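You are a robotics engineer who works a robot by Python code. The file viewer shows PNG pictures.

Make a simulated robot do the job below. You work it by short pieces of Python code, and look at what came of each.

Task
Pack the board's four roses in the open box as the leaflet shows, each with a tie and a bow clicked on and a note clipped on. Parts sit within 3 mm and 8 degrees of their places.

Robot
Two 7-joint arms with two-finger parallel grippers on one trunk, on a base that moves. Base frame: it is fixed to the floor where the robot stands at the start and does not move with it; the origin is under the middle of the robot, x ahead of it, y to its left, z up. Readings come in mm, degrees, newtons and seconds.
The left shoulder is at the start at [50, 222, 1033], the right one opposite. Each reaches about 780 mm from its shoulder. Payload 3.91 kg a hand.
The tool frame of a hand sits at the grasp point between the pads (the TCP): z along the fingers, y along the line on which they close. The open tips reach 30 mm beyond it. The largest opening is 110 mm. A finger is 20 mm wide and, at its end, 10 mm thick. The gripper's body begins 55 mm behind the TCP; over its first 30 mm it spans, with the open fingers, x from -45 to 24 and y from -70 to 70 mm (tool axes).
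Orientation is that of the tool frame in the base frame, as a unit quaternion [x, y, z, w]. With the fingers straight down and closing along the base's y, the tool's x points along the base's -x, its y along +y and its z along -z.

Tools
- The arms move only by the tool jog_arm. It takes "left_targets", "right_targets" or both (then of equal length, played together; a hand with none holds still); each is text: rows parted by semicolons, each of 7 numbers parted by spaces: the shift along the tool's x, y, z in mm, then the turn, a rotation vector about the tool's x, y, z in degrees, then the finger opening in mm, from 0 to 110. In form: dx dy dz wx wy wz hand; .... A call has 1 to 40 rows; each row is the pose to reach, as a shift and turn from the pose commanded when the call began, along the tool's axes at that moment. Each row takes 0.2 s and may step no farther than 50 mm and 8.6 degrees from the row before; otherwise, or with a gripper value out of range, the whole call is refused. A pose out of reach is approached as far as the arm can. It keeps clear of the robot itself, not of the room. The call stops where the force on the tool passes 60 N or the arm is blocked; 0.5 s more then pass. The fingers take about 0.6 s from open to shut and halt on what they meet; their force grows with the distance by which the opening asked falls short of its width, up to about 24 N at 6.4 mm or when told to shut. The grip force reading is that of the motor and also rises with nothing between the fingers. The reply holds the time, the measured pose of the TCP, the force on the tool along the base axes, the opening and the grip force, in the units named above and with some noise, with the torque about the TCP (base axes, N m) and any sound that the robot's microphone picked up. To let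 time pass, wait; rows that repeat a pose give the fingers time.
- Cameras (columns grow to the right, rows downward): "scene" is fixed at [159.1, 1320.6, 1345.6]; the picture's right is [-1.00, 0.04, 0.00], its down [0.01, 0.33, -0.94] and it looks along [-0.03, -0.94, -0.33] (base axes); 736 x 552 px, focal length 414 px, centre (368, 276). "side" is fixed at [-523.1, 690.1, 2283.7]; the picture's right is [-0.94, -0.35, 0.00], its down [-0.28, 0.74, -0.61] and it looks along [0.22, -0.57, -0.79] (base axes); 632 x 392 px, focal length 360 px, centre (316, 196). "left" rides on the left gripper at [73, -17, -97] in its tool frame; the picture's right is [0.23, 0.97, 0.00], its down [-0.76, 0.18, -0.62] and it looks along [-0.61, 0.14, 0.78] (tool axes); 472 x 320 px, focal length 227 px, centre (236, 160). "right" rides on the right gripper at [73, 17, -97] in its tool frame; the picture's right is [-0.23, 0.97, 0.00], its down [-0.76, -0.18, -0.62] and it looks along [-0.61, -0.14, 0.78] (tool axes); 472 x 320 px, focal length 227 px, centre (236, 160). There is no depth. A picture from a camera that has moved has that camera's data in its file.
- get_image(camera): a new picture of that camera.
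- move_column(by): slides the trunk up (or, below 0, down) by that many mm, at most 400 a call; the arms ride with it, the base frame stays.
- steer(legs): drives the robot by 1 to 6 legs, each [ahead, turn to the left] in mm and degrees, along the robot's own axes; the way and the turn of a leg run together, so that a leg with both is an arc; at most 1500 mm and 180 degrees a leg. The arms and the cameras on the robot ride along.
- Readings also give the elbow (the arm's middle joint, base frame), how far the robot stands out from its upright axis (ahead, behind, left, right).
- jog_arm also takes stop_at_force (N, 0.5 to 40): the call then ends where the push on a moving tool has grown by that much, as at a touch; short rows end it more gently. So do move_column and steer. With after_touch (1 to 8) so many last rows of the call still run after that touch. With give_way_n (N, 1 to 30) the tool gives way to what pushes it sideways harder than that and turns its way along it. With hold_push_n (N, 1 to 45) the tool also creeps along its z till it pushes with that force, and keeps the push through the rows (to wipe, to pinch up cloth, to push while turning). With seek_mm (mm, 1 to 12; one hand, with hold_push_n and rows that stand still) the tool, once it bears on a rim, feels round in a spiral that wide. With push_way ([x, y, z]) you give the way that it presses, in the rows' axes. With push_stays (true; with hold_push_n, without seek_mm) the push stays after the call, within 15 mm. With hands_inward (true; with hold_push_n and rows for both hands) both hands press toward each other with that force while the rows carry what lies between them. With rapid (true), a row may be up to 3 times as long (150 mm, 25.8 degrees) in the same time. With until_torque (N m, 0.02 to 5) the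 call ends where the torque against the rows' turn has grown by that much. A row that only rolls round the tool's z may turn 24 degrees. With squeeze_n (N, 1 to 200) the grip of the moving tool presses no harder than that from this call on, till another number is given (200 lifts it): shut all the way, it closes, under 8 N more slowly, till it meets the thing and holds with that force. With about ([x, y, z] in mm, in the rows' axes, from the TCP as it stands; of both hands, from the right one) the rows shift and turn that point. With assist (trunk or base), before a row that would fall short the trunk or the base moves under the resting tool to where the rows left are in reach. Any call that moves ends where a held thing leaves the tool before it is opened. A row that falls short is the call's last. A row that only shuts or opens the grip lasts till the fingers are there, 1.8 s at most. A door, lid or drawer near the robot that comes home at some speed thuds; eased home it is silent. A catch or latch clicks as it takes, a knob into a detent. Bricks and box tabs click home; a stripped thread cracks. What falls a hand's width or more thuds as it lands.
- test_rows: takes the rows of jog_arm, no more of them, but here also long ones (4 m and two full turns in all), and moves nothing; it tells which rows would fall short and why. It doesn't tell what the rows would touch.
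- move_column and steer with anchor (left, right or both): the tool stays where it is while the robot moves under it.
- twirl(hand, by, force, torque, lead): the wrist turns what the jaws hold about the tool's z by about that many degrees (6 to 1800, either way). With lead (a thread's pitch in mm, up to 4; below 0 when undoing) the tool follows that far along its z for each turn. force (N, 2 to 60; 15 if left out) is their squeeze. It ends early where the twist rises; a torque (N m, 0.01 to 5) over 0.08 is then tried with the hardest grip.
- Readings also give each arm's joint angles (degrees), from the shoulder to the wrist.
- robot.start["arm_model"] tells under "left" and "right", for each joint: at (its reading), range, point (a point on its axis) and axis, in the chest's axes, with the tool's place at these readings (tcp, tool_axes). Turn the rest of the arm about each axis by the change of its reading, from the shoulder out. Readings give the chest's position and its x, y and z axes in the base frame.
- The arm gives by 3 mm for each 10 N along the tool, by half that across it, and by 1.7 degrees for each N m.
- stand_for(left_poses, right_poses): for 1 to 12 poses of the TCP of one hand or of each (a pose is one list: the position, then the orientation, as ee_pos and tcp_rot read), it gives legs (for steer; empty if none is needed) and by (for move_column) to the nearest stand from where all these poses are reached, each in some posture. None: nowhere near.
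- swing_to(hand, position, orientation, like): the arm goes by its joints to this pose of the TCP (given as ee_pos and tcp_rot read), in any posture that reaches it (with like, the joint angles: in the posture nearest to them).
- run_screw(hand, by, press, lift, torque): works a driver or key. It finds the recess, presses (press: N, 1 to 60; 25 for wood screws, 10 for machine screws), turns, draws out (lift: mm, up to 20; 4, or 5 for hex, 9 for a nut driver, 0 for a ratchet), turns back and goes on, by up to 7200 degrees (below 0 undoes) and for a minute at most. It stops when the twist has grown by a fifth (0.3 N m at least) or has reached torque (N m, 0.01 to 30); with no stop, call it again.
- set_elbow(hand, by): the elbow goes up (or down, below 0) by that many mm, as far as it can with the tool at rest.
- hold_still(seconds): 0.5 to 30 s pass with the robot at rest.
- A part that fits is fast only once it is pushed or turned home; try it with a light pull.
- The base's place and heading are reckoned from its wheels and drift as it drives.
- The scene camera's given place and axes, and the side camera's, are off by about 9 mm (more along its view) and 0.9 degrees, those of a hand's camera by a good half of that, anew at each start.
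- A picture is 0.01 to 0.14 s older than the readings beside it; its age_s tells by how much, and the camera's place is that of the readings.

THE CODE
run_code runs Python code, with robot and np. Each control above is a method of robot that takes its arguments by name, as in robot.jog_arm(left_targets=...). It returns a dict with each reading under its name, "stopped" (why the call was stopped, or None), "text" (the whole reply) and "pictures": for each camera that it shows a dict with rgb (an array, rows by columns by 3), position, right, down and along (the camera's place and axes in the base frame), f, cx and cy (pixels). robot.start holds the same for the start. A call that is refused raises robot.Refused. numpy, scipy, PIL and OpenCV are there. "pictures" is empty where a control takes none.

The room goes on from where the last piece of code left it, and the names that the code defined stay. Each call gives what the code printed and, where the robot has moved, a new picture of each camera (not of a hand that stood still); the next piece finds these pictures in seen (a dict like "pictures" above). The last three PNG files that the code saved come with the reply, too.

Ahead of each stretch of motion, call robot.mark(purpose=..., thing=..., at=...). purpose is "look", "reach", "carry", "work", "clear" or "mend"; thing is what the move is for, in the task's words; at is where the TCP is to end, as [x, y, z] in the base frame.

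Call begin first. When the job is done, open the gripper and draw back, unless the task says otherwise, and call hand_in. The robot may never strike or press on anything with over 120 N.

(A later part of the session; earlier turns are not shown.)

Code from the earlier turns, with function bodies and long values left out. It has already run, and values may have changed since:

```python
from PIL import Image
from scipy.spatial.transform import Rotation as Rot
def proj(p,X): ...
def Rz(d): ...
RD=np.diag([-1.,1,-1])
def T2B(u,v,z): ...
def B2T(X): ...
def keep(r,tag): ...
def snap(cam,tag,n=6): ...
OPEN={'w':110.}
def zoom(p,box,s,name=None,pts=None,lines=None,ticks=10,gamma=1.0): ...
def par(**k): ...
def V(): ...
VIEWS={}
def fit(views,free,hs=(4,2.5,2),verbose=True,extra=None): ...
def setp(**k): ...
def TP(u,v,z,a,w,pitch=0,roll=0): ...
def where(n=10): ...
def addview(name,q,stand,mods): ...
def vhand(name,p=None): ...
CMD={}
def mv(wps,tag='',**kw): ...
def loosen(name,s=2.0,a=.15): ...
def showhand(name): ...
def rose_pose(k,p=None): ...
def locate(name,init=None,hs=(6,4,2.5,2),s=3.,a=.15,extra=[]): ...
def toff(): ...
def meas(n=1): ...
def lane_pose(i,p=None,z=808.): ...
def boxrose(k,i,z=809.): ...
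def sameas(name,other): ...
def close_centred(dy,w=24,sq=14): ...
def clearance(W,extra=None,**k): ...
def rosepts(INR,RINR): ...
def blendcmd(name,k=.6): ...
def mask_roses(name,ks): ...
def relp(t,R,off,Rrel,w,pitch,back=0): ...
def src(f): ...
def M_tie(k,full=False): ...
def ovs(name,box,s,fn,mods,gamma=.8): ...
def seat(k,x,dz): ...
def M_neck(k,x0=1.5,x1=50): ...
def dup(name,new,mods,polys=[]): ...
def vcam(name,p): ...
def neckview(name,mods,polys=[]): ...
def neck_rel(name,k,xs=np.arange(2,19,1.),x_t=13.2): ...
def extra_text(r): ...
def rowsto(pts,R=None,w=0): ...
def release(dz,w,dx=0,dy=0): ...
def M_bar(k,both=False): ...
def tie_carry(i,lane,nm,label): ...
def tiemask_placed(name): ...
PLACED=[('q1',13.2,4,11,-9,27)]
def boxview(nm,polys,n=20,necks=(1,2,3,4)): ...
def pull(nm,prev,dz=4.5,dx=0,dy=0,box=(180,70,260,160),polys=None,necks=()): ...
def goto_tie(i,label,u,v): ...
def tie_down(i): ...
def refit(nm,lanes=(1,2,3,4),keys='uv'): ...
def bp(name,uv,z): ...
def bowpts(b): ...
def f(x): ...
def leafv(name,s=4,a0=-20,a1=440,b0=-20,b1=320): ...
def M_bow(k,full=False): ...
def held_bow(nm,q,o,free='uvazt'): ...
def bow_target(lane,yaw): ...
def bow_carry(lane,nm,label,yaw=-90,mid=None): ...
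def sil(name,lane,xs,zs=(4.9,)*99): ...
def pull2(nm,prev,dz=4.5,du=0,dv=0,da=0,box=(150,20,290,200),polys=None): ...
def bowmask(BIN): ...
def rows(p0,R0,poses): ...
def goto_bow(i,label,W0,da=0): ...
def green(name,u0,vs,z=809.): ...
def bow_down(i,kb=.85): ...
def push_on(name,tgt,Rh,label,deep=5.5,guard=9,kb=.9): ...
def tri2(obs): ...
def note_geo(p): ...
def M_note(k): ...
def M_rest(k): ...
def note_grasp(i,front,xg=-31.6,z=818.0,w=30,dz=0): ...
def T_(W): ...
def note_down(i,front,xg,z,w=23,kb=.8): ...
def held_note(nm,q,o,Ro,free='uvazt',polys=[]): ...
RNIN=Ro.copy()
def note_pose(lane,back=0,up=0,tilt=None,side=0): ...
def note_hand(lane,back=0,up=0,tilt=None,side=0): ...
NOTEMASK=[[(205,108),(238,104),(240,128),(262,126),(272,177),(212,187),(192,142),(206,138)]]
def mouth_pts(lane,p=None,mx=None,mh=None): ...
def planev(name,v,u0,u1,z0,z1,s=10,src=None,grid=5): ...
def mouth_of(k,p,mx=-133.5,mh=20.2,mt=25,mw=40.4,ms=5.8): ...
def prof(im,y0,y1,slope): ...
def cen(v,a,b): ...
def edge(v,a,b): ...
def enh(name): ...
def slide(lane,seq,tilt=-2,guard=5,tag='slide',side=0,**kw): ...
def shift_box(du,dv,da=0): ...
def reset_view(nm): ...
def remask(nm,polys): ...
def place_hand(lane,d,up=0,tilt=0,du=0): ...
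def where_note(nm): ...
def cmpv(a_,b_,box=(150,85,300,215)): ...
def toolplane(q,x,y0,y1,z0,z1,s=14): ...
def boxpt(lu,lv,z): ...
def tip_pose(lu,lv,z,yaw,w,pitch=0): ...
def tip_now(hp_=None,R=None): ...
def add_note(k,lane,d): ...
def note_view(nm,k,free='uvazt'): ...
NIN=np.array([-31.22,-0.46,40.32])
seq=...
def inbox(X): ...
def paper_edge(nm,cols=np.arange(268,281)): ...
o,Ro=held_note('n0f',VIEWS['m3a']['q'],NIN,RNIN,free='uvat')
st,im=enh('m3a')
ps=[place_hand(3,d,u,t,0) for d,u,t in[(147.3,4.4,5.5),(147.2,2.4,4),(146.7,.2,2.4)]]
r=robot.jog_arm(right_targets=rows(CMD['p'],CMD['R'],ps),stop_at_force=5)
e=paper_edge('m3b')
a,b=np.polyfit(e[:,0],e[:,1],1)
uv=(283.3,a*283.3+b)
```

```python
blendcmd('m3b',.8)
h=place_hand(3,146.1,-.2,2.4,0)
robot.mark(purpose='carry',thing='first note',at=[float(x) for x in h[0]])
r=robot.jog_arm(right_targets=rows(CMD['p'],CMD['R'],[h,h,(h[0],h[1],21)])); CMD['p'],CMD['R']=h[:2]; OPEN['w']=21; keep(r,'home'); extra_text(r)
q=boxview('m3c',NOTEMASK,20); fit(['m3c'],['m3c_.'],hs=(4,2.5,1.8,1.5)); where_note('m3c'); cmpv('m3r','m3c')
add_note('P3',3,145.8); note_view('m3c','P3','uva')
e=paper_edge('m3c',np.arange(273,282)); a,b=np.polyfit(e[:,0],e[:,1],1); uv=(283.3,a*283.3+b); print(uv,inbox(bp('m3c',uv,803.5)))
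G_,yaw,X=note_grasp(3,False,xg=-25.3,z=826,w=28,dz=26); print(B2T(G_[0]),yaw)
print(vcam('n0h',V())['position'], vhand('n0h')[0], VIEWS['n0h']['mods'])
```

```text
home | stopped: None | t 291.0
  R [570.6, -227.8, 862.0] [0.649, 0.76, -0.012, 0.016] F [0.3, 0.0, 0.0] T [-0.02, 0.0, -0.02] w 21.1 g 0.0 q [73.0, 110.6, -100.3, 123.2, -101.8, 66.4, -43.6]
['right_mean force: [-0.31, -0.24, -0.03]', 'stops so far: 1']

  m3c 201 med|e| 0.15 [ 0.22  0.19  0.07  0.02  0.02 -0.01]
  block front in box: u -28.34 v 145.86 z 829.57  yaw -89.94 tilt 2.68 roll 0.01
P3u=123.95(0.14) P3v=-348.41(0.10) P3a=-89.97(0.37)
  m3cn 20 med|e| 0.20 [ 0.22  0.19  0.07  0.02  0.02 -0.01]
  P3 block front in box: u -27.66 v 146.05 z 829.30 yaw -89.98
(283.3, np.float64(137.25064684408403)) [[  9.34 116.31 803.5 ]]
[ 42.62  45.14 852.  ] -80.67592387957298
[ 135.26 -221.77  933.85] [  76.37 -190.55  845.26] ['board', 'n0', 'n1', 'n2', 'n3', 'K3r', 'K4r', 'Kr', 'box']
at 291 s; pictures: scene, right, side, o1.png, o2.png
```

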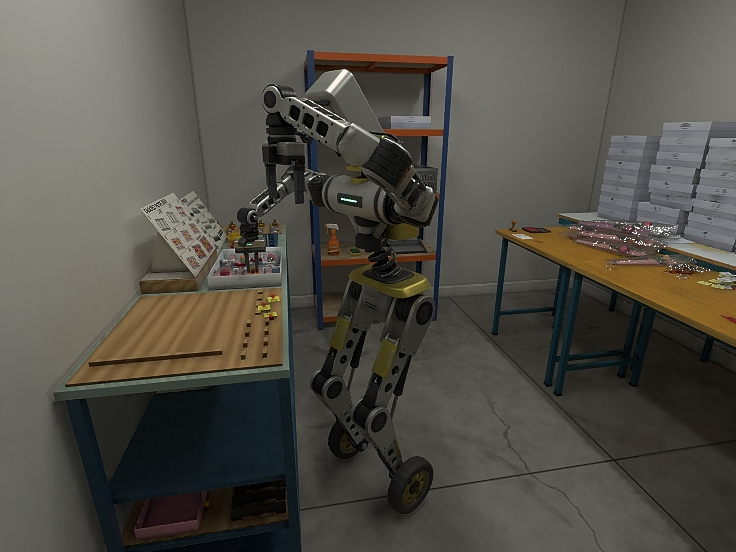

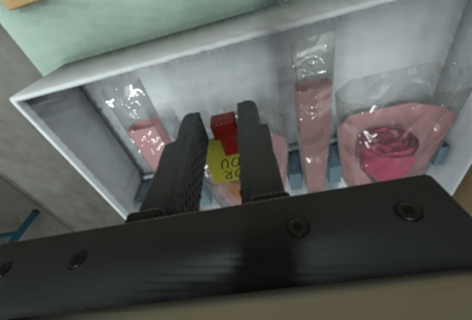

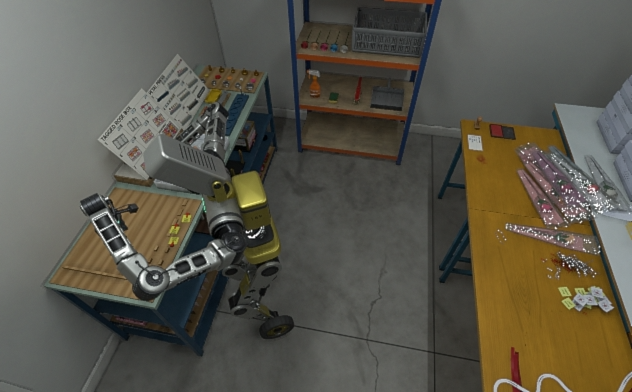

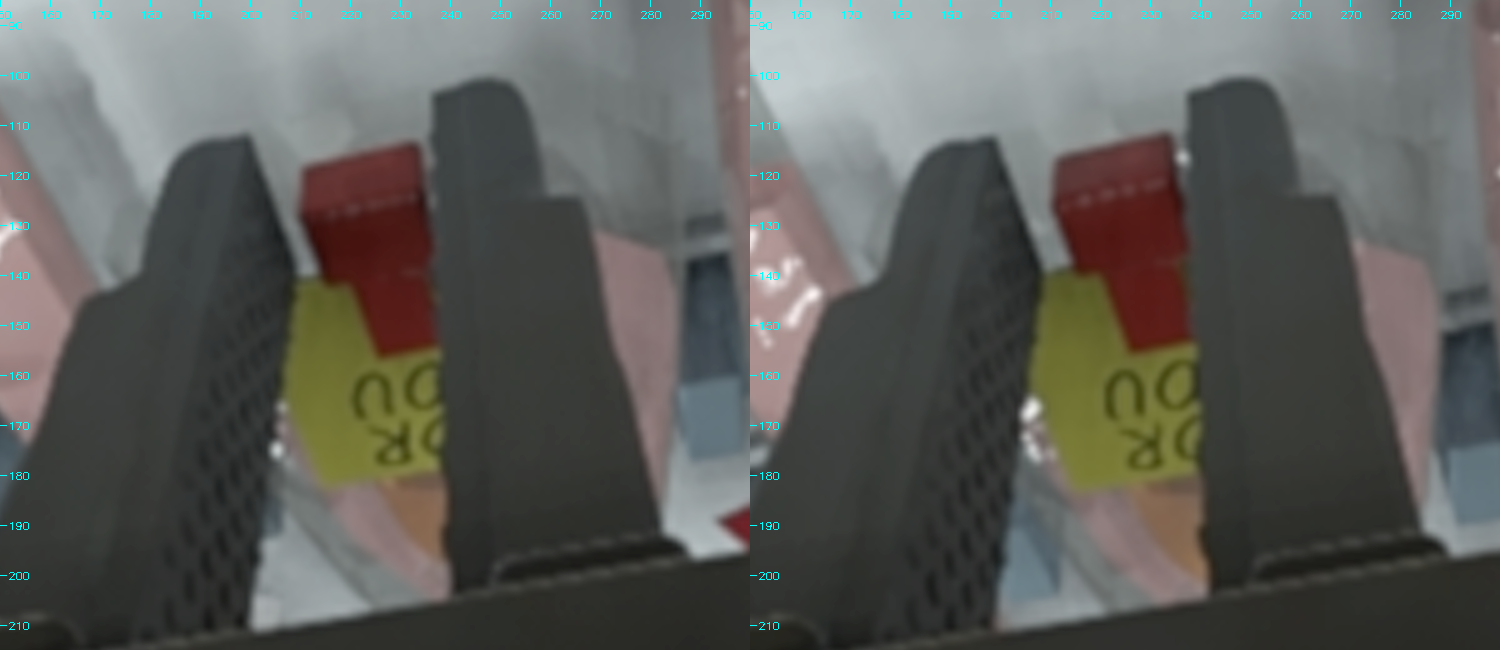

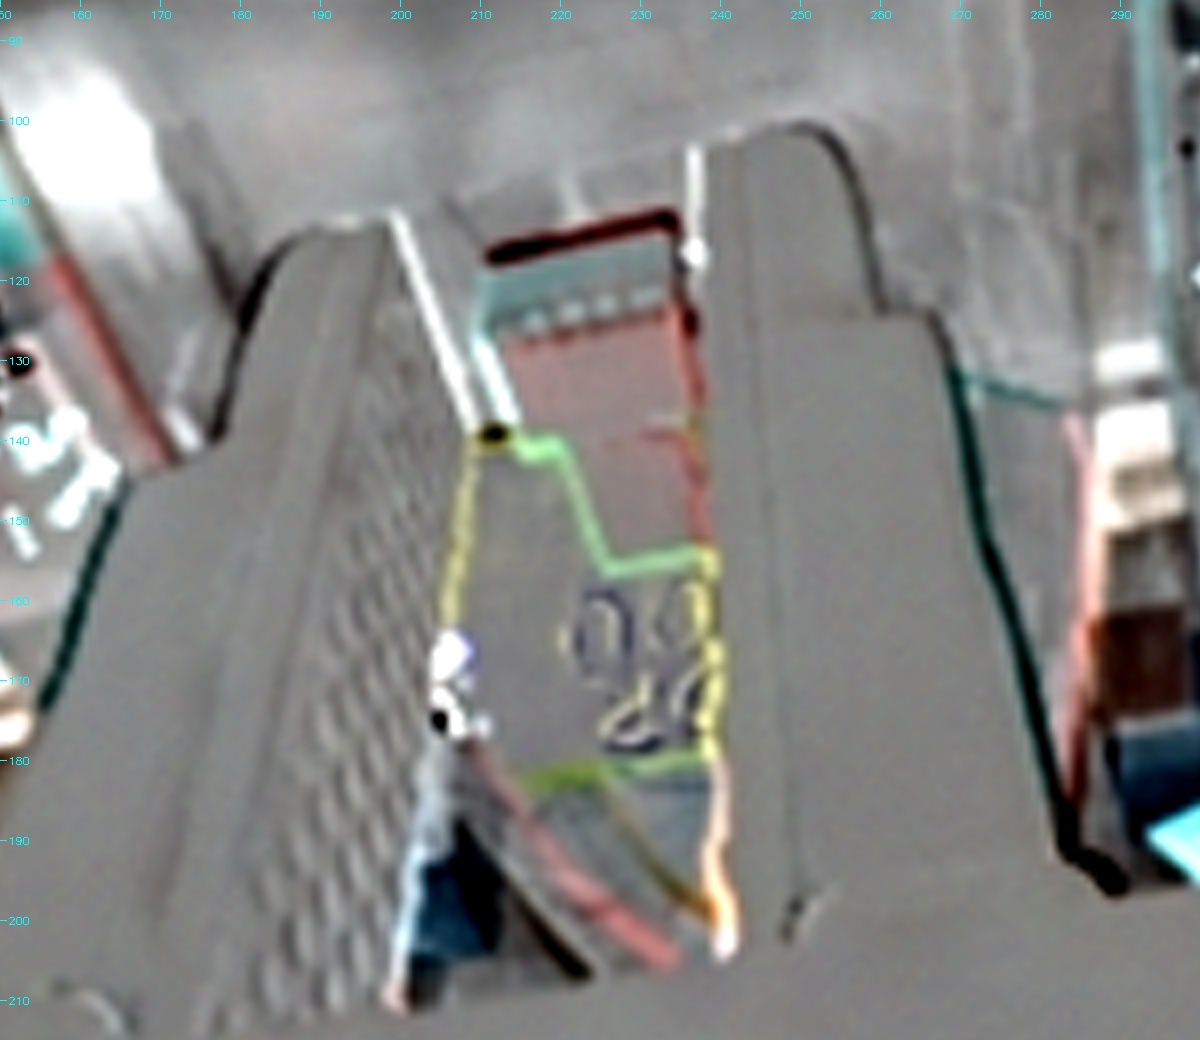

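```python
p=V(); setp(q3v=p['bv']+10.9,q3u=p['bu']-28.6,q3a=-90.0)
PLACED.append(('q3',-120,28,21,14,26))
c0=B2T(CMD['p']); G_,yaw,X=note_grasp(3,False,xg=-25.3,z=826,w=28,dz=26)
W=[(T2B(c0[0],c0[1]+1,c0[2]+30),CMD['R'],22),TP(105,-230,900,-88,28),TP(48,20,885,-81,28),G_]
T_(W); print(clearance(W))
robot.mark(purpose='reach',thing='second note',at=[float(x) for x in G_[0]])
r=mv(W,'hover',rad=40)
q=snap('right','n3h',16); addview('n3h',q,'s3',['board','n3','n2','n1','Kr','K2r','K3r','k0E']); loosen('n3h',2,.12)
fit(['n3h'],['n3h_.'],hs=(5,3,2,1.5)); showhand('n3h')
ovs('n3h',(0,0,472,250),2.9,'o1.png',['board','n3','n2','n1','Kr','K2r','k0E'])
```

```text
4 every row is in reach
156.3762882072072
hover | stopped: None | t 294.0
  R [433.9, 115.3, 850.3] [0.585, 0.811, 0.0, 0.002] F [-0.2, -0.6, 0.3] T [-0.01, 0.04, -0.02] w 28.0 g 0.0 q [73.3, 40.3, -94.8, 120.8, -109.1, 83.5, 14.3]
   ["right joints allow a turn about the tool's z of: [170.0, -190.0]", 'stops so far: 1']
   at u,v,z [ 42.97  44.62 850.17] yaw -80.78 pitch 0.13 roll 0.08

  n3h 98 med|e| 0.20 [ 0.22 -0.5  -0.71 -0.03 -0.04  0.08]
n3h hand [ 43.11  44.09 849.47] yaw -80.70 pitch 0.18 roll 0.11  cmd [ 42.62  45.14 852.  ]
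at 294 s; pictures: scene, right, side, o1.png
```

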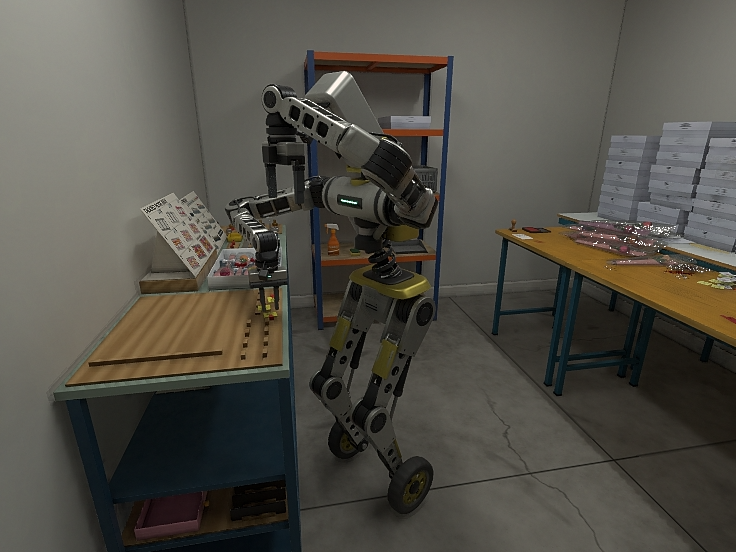

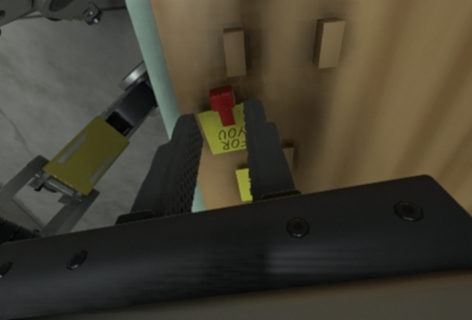

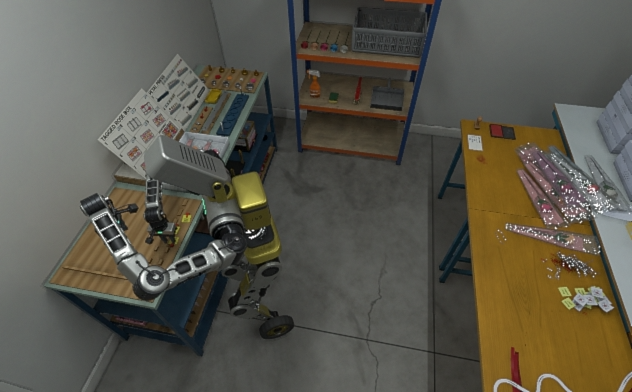

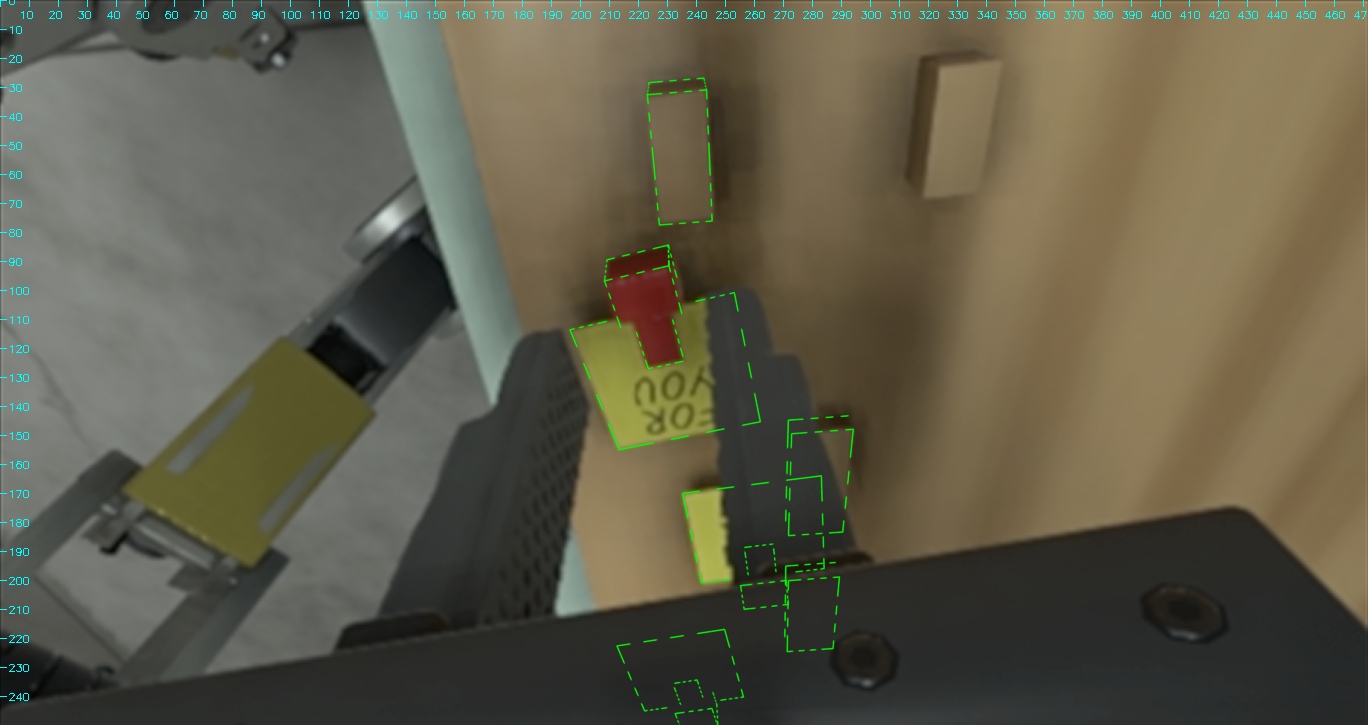

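```python
fit(['n3h'],['n3h_.','n3[uva]'],hs=(2,1.5,1.5)); showhand('n3h')
t,R=rose_pose('n3'); zc=(t+R@[-20,0,6.83])[2]; print(zc,(t+R@[-26,0,10.34])[2],(t+R@[-32,0,0])[2],(t+R@[-19.8,0,0])[2])
robot.mark(purpose='reach',thing='second note',at=[float(x) for x in note_grasp(3,False,-25.3,zc+33.8)[0][0]])
o,Ro=note_down(3,False,-25.3,zc+33.8,w=21,kb=.9)
ovs('n3g',(150,60,310,200),8,'o1.png',['n3','k0E'])
```

```text
n3u=46.46(0.14) n3v=20.46(0.14) n3a=-81.15(0.34)
  n3h 99 med|e| 0.19 [ 0.2  -0.5  -0.46 -0.01 -0.03  0.05]
n3h hand [ 43.09  44.09 849.71] yaw -80.73 pitch 0.16 roll 0.11  cmd [ 42.62  45.14 852.  ]
792.50555034286 796.4747017599443 786.6364776809341 785.6809051002966
down | stopped: None | t 296.0
  R [432.6, 115.8, 828.3] [0.588, 0.809, 0.0, 0.001] F [0.5, 0.4, 0.1] T [0.01, -0.02, 0.02] w 21.3 g 0.0 q [70.8, 39.5, -96.3, 118.9, -112.2, 81.5, 14.6]
['stops so far: 1']
   at u,v,z [ 42.13  45.38 828.34] yaw -81.31 pitch 0.10 roll 0.11

  n3g 94 med|e| 0.22 [-0.2  -0.13 -0.76 -0.03 -0.01  0.  ]
n3g hand [ 41.91  45.28 827.58] yaw -81.30 pitch 0.13 roll 0.12  cmd [ 42.62  45.   826.31]
note in hand [-25.12   0.66  43.51] [0.15 4.62 0.07]
at 296 s; pictures: scene, right, side, o1.png
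```

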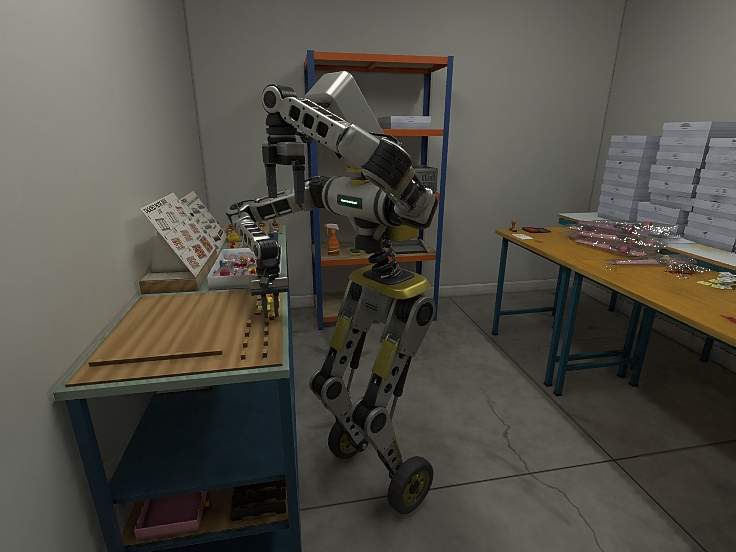

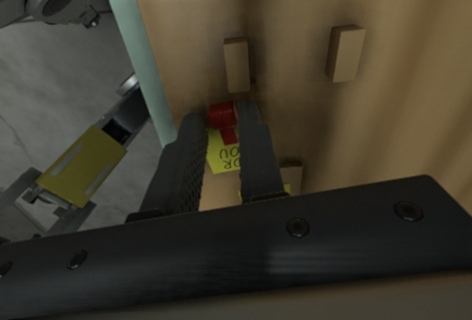

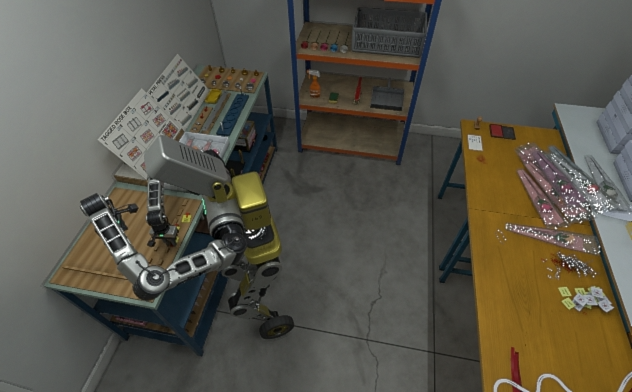

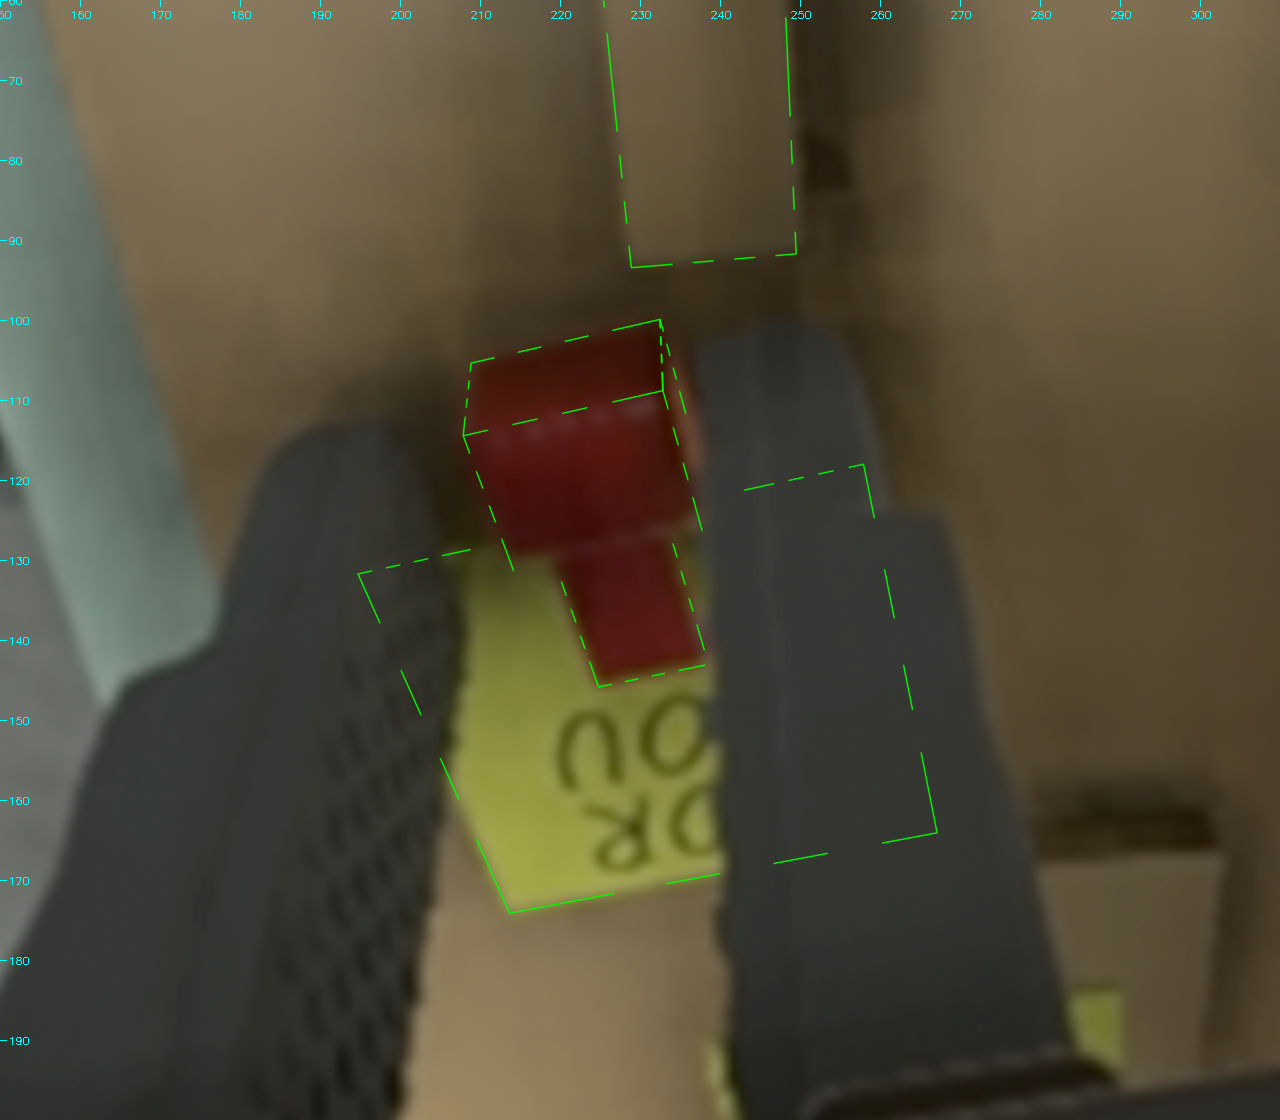

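```python
r=robot.jog_arm(right_targets='0 1.0 1.3 0 0 0 21; 0 1.0 1.3 0 0 0 0; 0 1.0 1.3 0 0 0 0; 0 1.0 1.3 0 0 0 0',squeeze_n=20); OPEN['w']=0; keep(r,'grip'); extra_text(r)
CMD['p']=CMD['p']+CMD['R']@[0,1.0,1.3]
q=snap('right','n3c',16); addview('n3c',q,'s3',['board','n2','Kr','k0E','n3']); loosen('n3c',1.5,.08)
fit(['n3c'],['n3c_.','n3[uva]'],hs=(3,2,1.5,1.5)); hp_,R_=showhand('n3c'); t,R=rose_pose('n3'); o=R_.T@(t-hp_); Ro=R_.T@R; print(o,Rot.from_matrix(RD@Ro).as_euler('ZYX',degrees=True))
o,Ro=held_note('n3k',q,o,Ro,free='uvat'); print(o,Rot.from_matrix(RD@Ro).as_euler('ZYX',degrees=True))
ovs('n3k',(150,60,310,200),8,'o1.png',['M'])
```

```text
grip | stopped: None | t 297.0
  R [433.8, 115.9, 828.4] [0.589, 0.808, 0.0, 0.001] F [-0.3, -0.1, 0.0] T [0.03, 0.03, -0.01] w 15.1 g 16.3 q [70.7, 39.6, -96.3, 118.7, -112.3, 81.4, 14.3]
['right_mean force: [0.07, -0.18, 0.15]', 'stops so far: 1']
n3u=46.17(0.25) n3v=19.58(0.20) n3a=-81.42(1.03)
  n3c 80 med|e| 0.27 [-0.08 -0.68 -1.16 -0.02 -0.02 -0.  ]
n3c hand [ 42.81  45.15 826.88] yaw -81.35 pitch 0.16 roll 0.08  cmd [ 43.61  45.15 825.01]
[-25.67  -0.58  42.82] [-0.07  4.65  0.11]
Mu=25.60(0.20) Mv=-0.58(0.27) Ma=0.04(1.11) Mt=4.97(0.55)
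  n3k 14 med|e| 0.03 [0. 0. 0. 0. 0. 0.]
[-25.6   -0.58  42.82] [0.04 4.97 0.  ]
at 297 s; pictures: scene, right, side, o1.png
```

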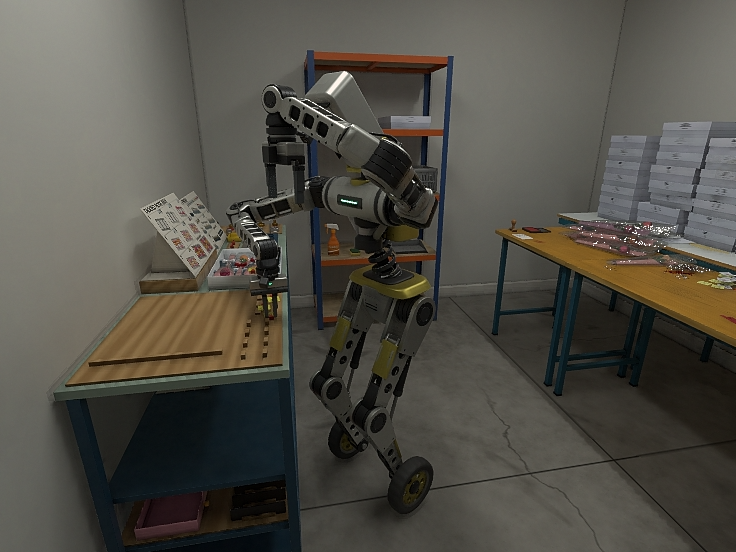

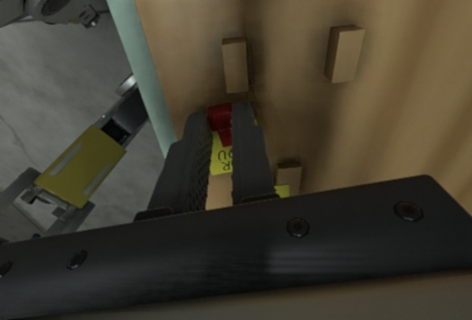

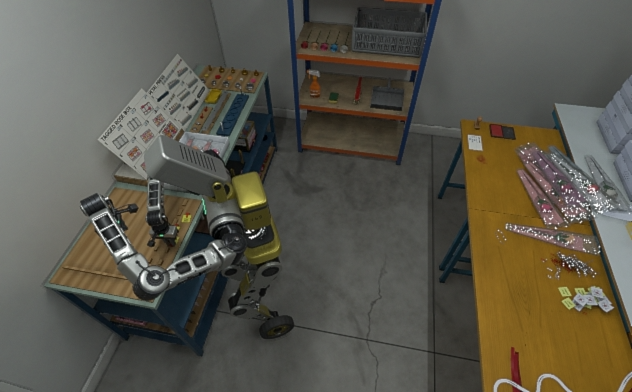

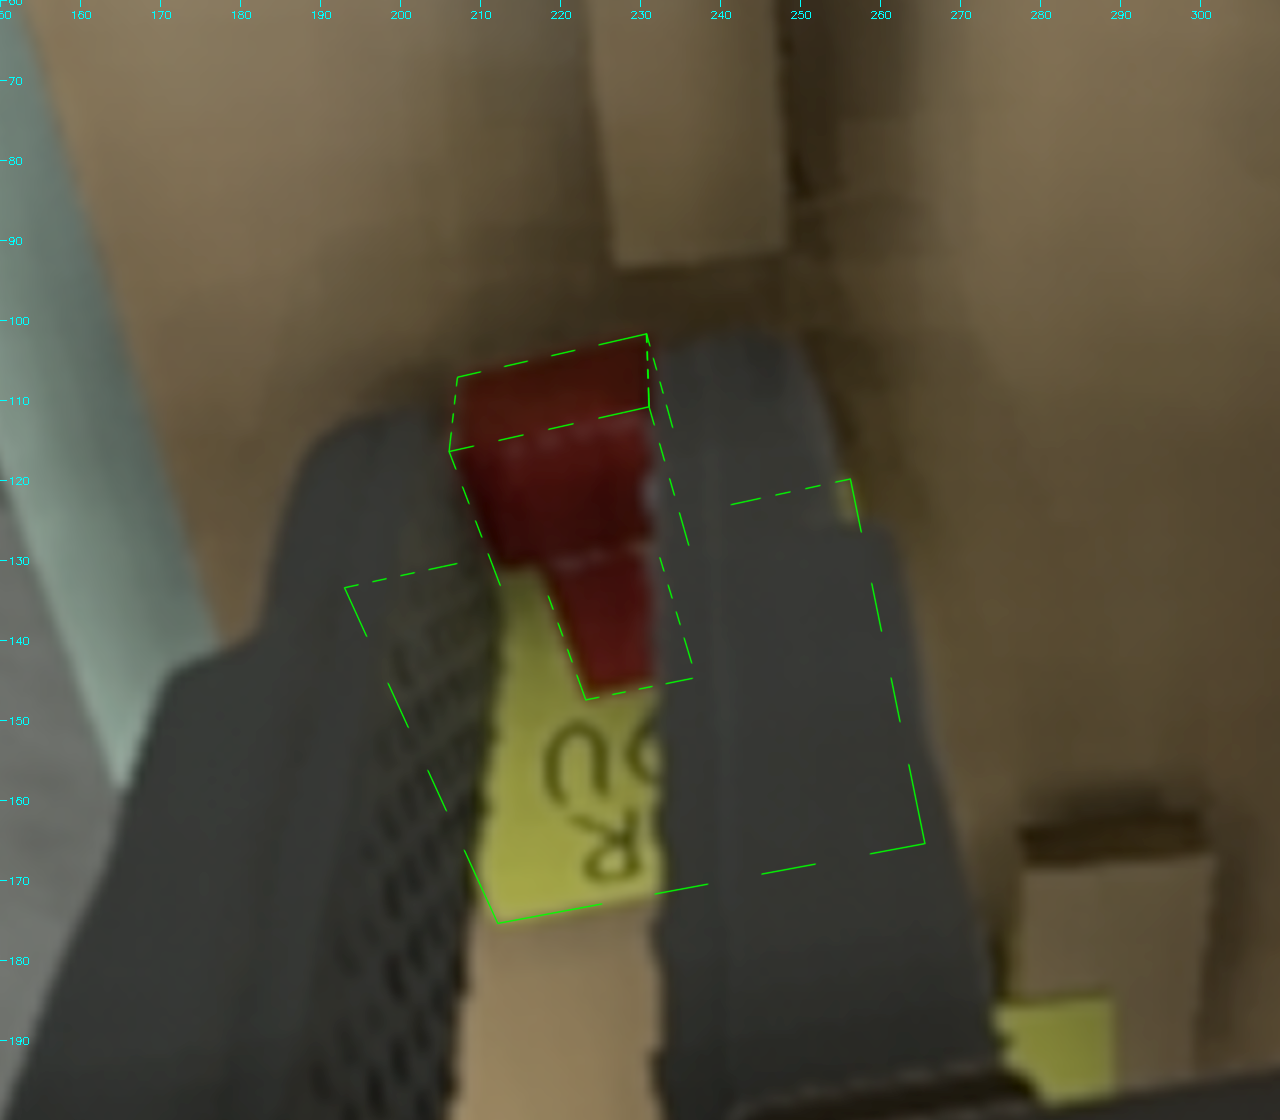

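```python
par(Mz=(V()['Mz'],1.5)); fit(['n3k'],['M[uvazt]'],hs=(1.5,1.5)); t,R=rose_pose('M'); print(RD@t)
NIN,RNIN=np.array([-25.3,-.58,42.4]),Ro
st,im=enh('m3c'); p=V(); print(p['q1v']+134.3)
Image.fromarray(np.vstack([planev('m3c',p['q1v']+134.3,190,290,780,835,10,st),planev('m3c',p['q1v']+134.3,190,290,780,835,10,im)])).save('o1.png')
H_=note_hand(1,19.5,9,-2); c0=B2T(CMD['p']); print(B2T(H_[0]))
W=[(T2B(c0[0],c0[1],c0[2]+32),CMD['R'],0),TP(75,-30,885,-83,0,1),TP(215,-262,900,-90,0,6),(H_[0]+[0,0,22],H_[1],0),H_]
T_(W); print(clearance(W))
```

```text
Mu=25.62(0.56) Mv=-0.58(0.30) Ma=0.05(1.16) Mz=-42.86(0.85) Mt=4.94(0.67)
  n3k 14 med|e| 0.02 [0. 0. 0. 0. 0. 0.]
[-25.62  -0.58  42.86]
-330.12080613973086
[ 239.34 -300.41  871.43]
5 every row is in reach
52.76406865940557
at 297 s; pictures: scene, side, o1.png
```

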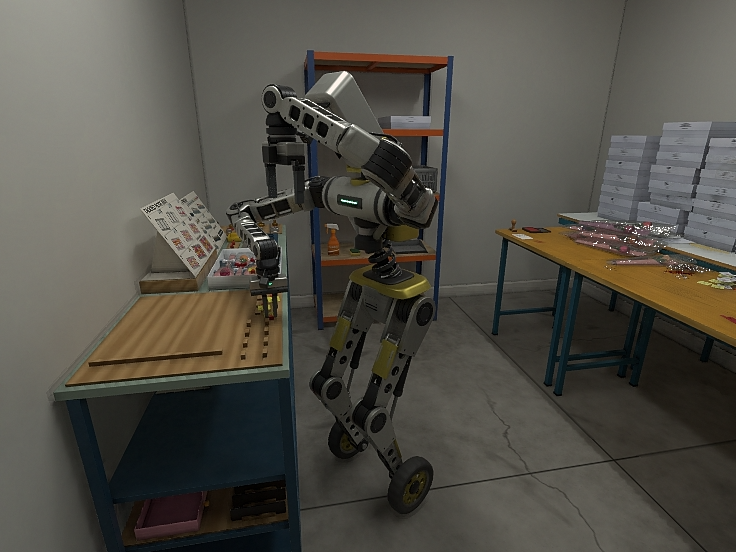

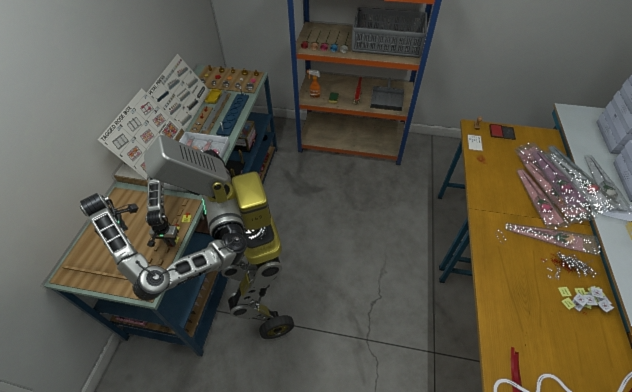

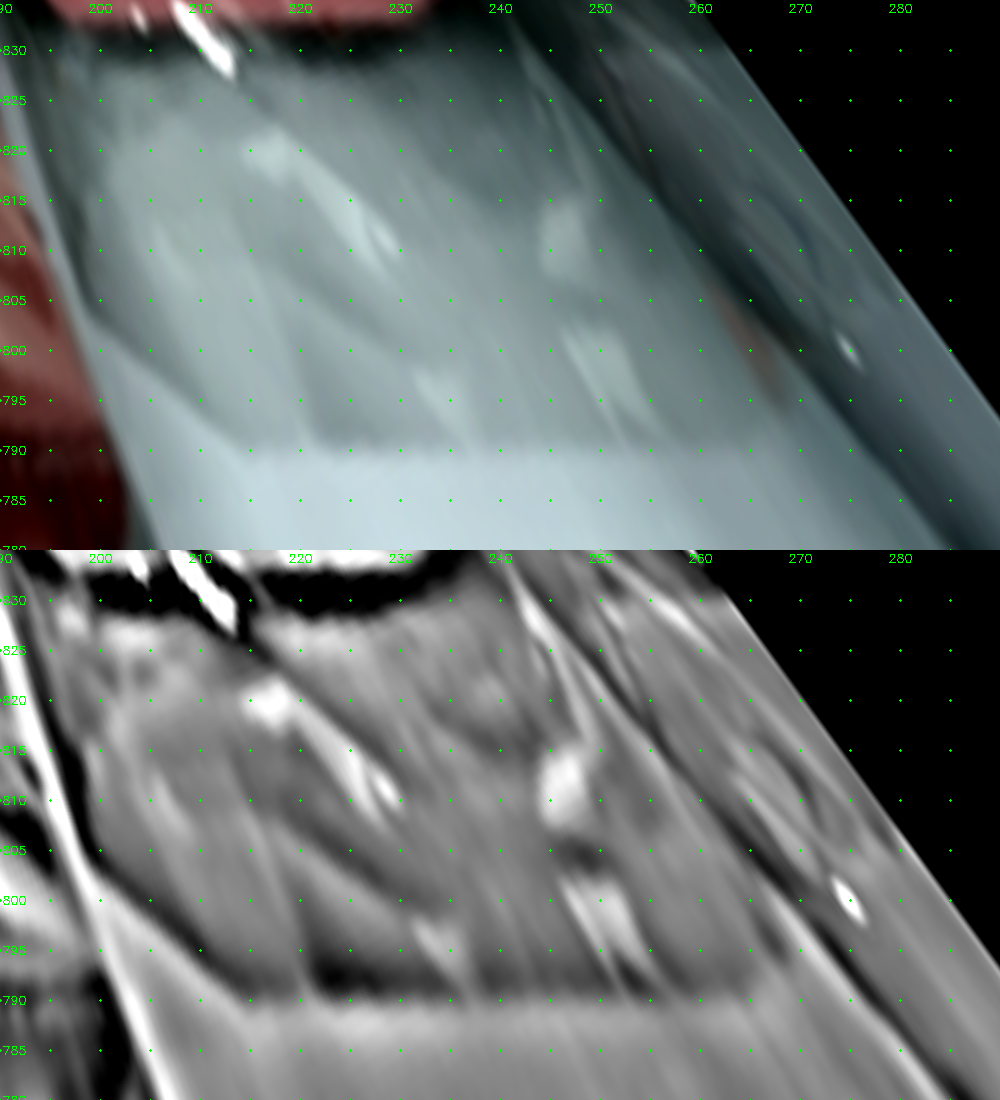

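```python
setp(q1v=-330.6-134.3,q1u=239.4,q1a=-90.0); NIN=np.array([-25.5,-.58,42.7])
blendcmd('n3c',.5)
H_=note_hand(1,19.5,8,-2); W[-2:]=[(H_[0]+[0,0,22],H_[1],0),H_]
robot.mark(purpose='carry',thing='second note',at=[float(x) for x in H_[0]])
r=mv(W,'carry',rad=35)
NM2=[[(200,95),(238,92),(240,118),(262,116),(270,170),(210,180),(190,132),(204,128)]]
q=boxview('m1h',NM2,30); fit(['m1h'],['m1h_.'],hs=(5,4,2.5,1.8,1.5)); showhand('m1h'); where_note('m1h')
ovs('m1h',(0,0,472,240),2.9,'o1.png',['box','J'])
o,Ro=held_note('n3l',q,NIN,RNIN,free='uvat'); print(o,Rot.from_matrix(RD@Ro).as_euler('ZYX',degrees=True))
st,im=enh('m1h'); uv=proj(vcam('m1h',V()),mouth_pts(1)); zoom(st,(150,85,300,215),8,'o2.png',pts=uv)
```

```text
carry | stopped: None | t 300.3
  R [682.4, -193.3, 872.7] [0.647, 0.76, -0.039, 0.044] F [0.2, -0.3, -0.9] T [0.0, 0.06, 0.0] w 15.1 g 16.0 q [70.0, 90.8, -88.2, 99.2, -98.0, 76.4, -48.5]
   ["right joints allow a turn about the tool's z of: [220.0, -120.0]", 'stops so far: 1']
   at u,v,z [ 239.5  -299.23  872.45] yaw -89.97 pitch 6.70 roll -0.07

  m1h 187 med|e| 0.19 [ 0.29 -0.83 -0.51  0.09 -0.02 -0.12]
m1h hand [ 239.65 -300.09  871.94] yaw -90.09 pitch 6.62 roll -0.03  cmd [ 240.   -300.66  870.71]
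  block front in box: u 87.43 v 164.24 z 837.79  yaw -90.08 tilt -1.65 roll -0.04
Mu=25.37(0.18) Mv=-0.63(0.26) Ma=-0.46(1.05) Mt=5.08(0.58)
  n3l 14 med|e| 0.19 [0. 0. 0. 0. 0. 0.]
[-25.37  -0.63  42.7 ] [-0.46  5.08  0.  ]
at 300 s; pictures: scene, right, side, o1.png, o2.png
```

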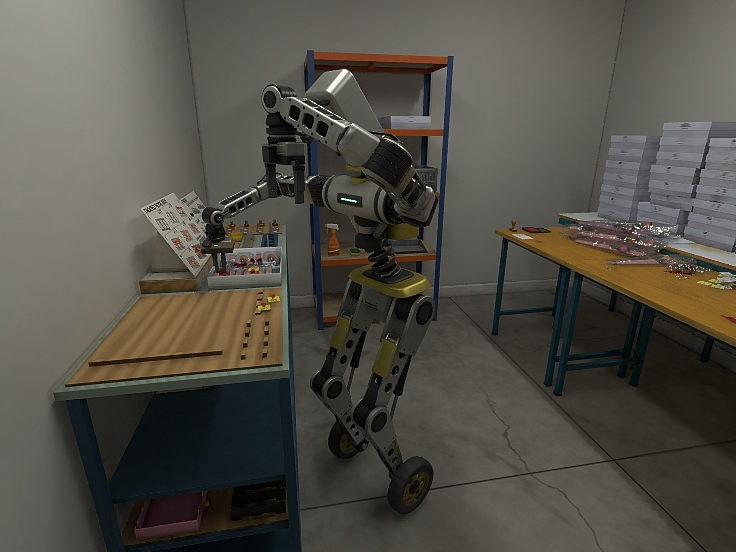

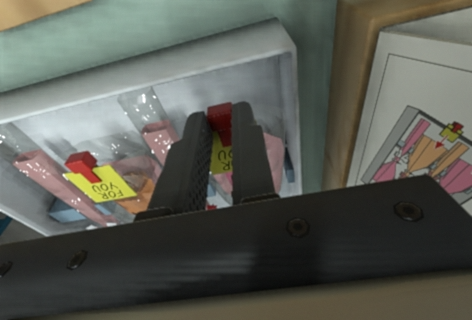

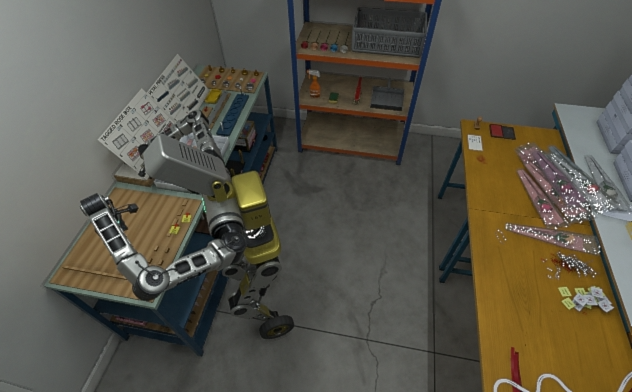

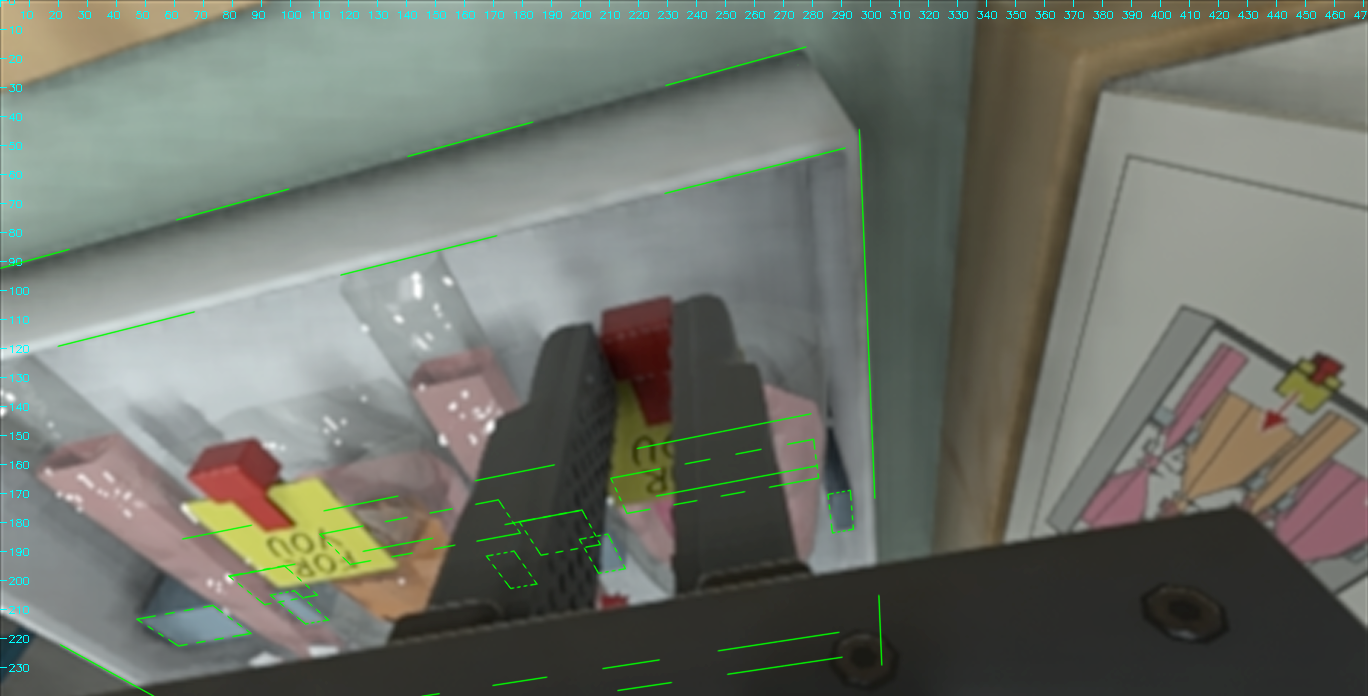

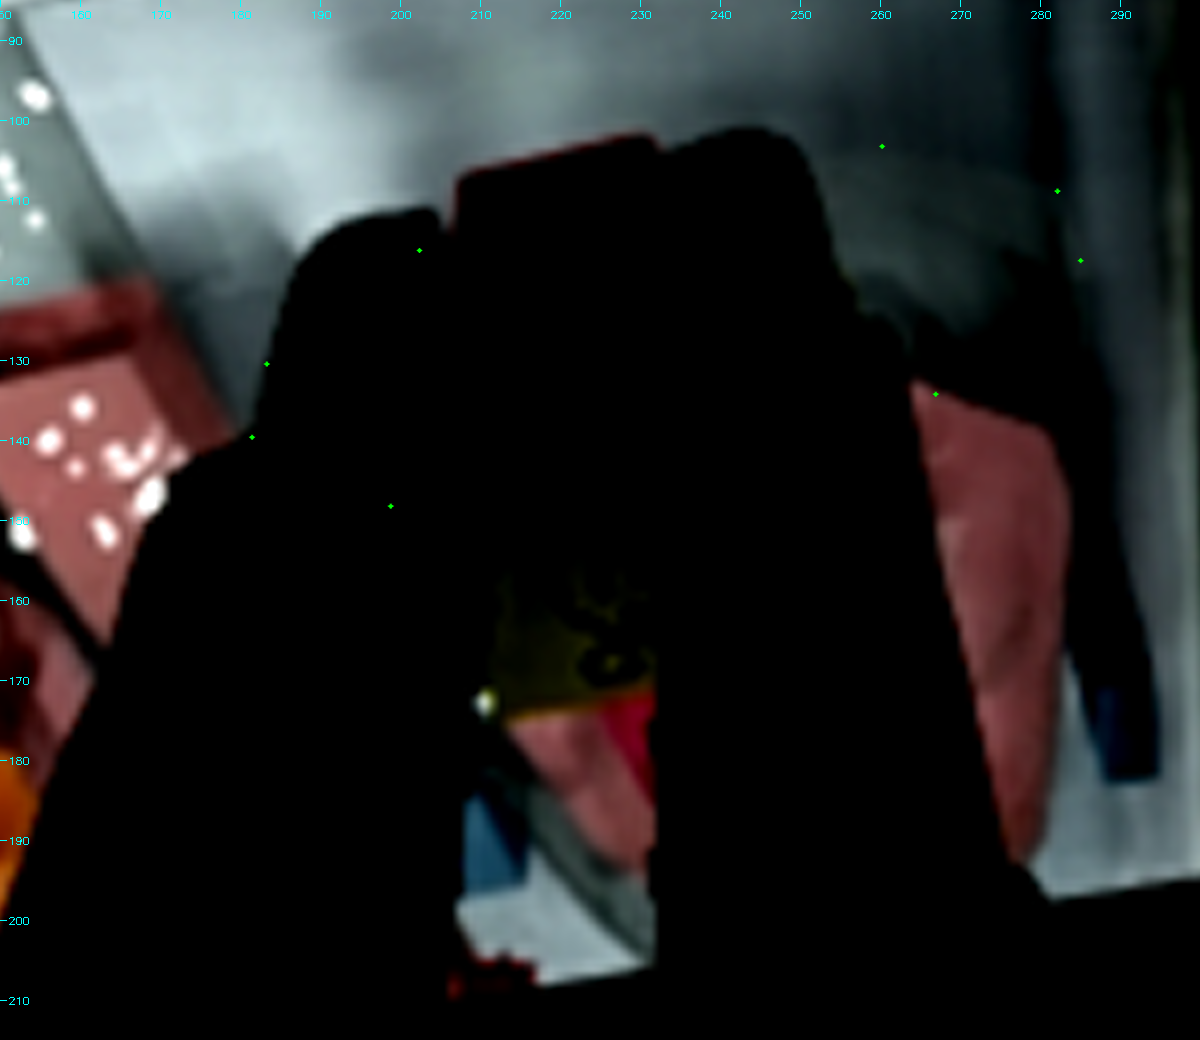

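```python
def corner(nm,cx,cols=np.arange(268,279)):
    e=paper_edge(nm,cols); a,b=np.polyfit(e[:,0],e[:,1],1); uv=(cx,a*cx+b); x=inbox(bp(nm,uv,803.5))[0]; print('  paper corner',np.round(uv,1),x.round(2)); return x
x=corner('m1h',280.7); note_view('m1h','P3','uva')
NIN=np.array([-25.45,-.6,42.7]); blendcmd('m1h',.9)
d1=x[1]+29.3; du=np.clip(x[0]-37.7-87.5,-1,1)*.5; print(d1,du)
seq=[(d1+20,5.5),(d1+19.5,2.5),(d1+19,0),(d1+18,-1.3),(d1+15.5,-1.5),(d1+12.5,-1.5),(d1+9,-1.3),(d1+5.5,-1),(d1+2.8,-.8),(d1+1.2,-.6)]
ps=[place_hand(1,d,u+(d-d1)*-.035,-2 if d>d1+8 else -1.2,du) for d,u in seq]
robot.mark(purpose='work',thing='second note',at=[float(x) for x in ps[-1][0]])
r=robot.jog_arm(right_targets=rows(CMD['p'],CMD['R'],ps),stop_at_force=3); keep(r,'slide'); extra_text(r); where()
CMD['p'],CMD['R']=(meas() if r['stopped'] else ps[-1][:2])
q=boxview('m1s',NM2,20); fit(['m1s'],['m1s_.'],hs=(4,2.5,1.8,1.5)); where_note('m1s'); cmpv('m1h','m1s'); corner('m1s',283)
```

```text
paper corner [280.7 138.4] [124.33 114.78 803.5 ]
P3u=123.48(0.14) P3v=-348.29(0.10) P3a=-90.69(0.40)
  m1hn 49 med|e| 0.10 [ 0.29 -0.83 -0.51  0.09 -0.02 -0.12]
  P3 block front in box: u -27.88 v 146.16 z 829.30 yaw -90.71
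144.08226909235384 -0.43267093998281325
slide | stopped: None | t 302.6
  R [686.6, -212.4, 861.9] [0.648, 0.76, -0.034, 0.042] F [0.4, 0.9, -0.4] T [0.0, -0.02, 0.02] w 15.1 g 16.0 q [68.3, 92.5, -89.0, 97.4, -97.1, 73.2, -51.7]
['stops so far: 1']
   at u,v,z [ 239.61 -319.23  862.37] yaw -90.05 pitch 6.23 roll 0.12

  m1s 196 med|e| 0.19 [ 0.05 -0.08  0.2   0.07  0.02 -0.09]
  block front in box: u 87.49 v 145.33 z 828.33  yaw -90.11 tilt -1.20 roll 0.11
  paper corner [283.  128.8] [126.16 113.76 803.5 ]
at 303 s; pictures: scene, right, side, o1.png, o2.png
```

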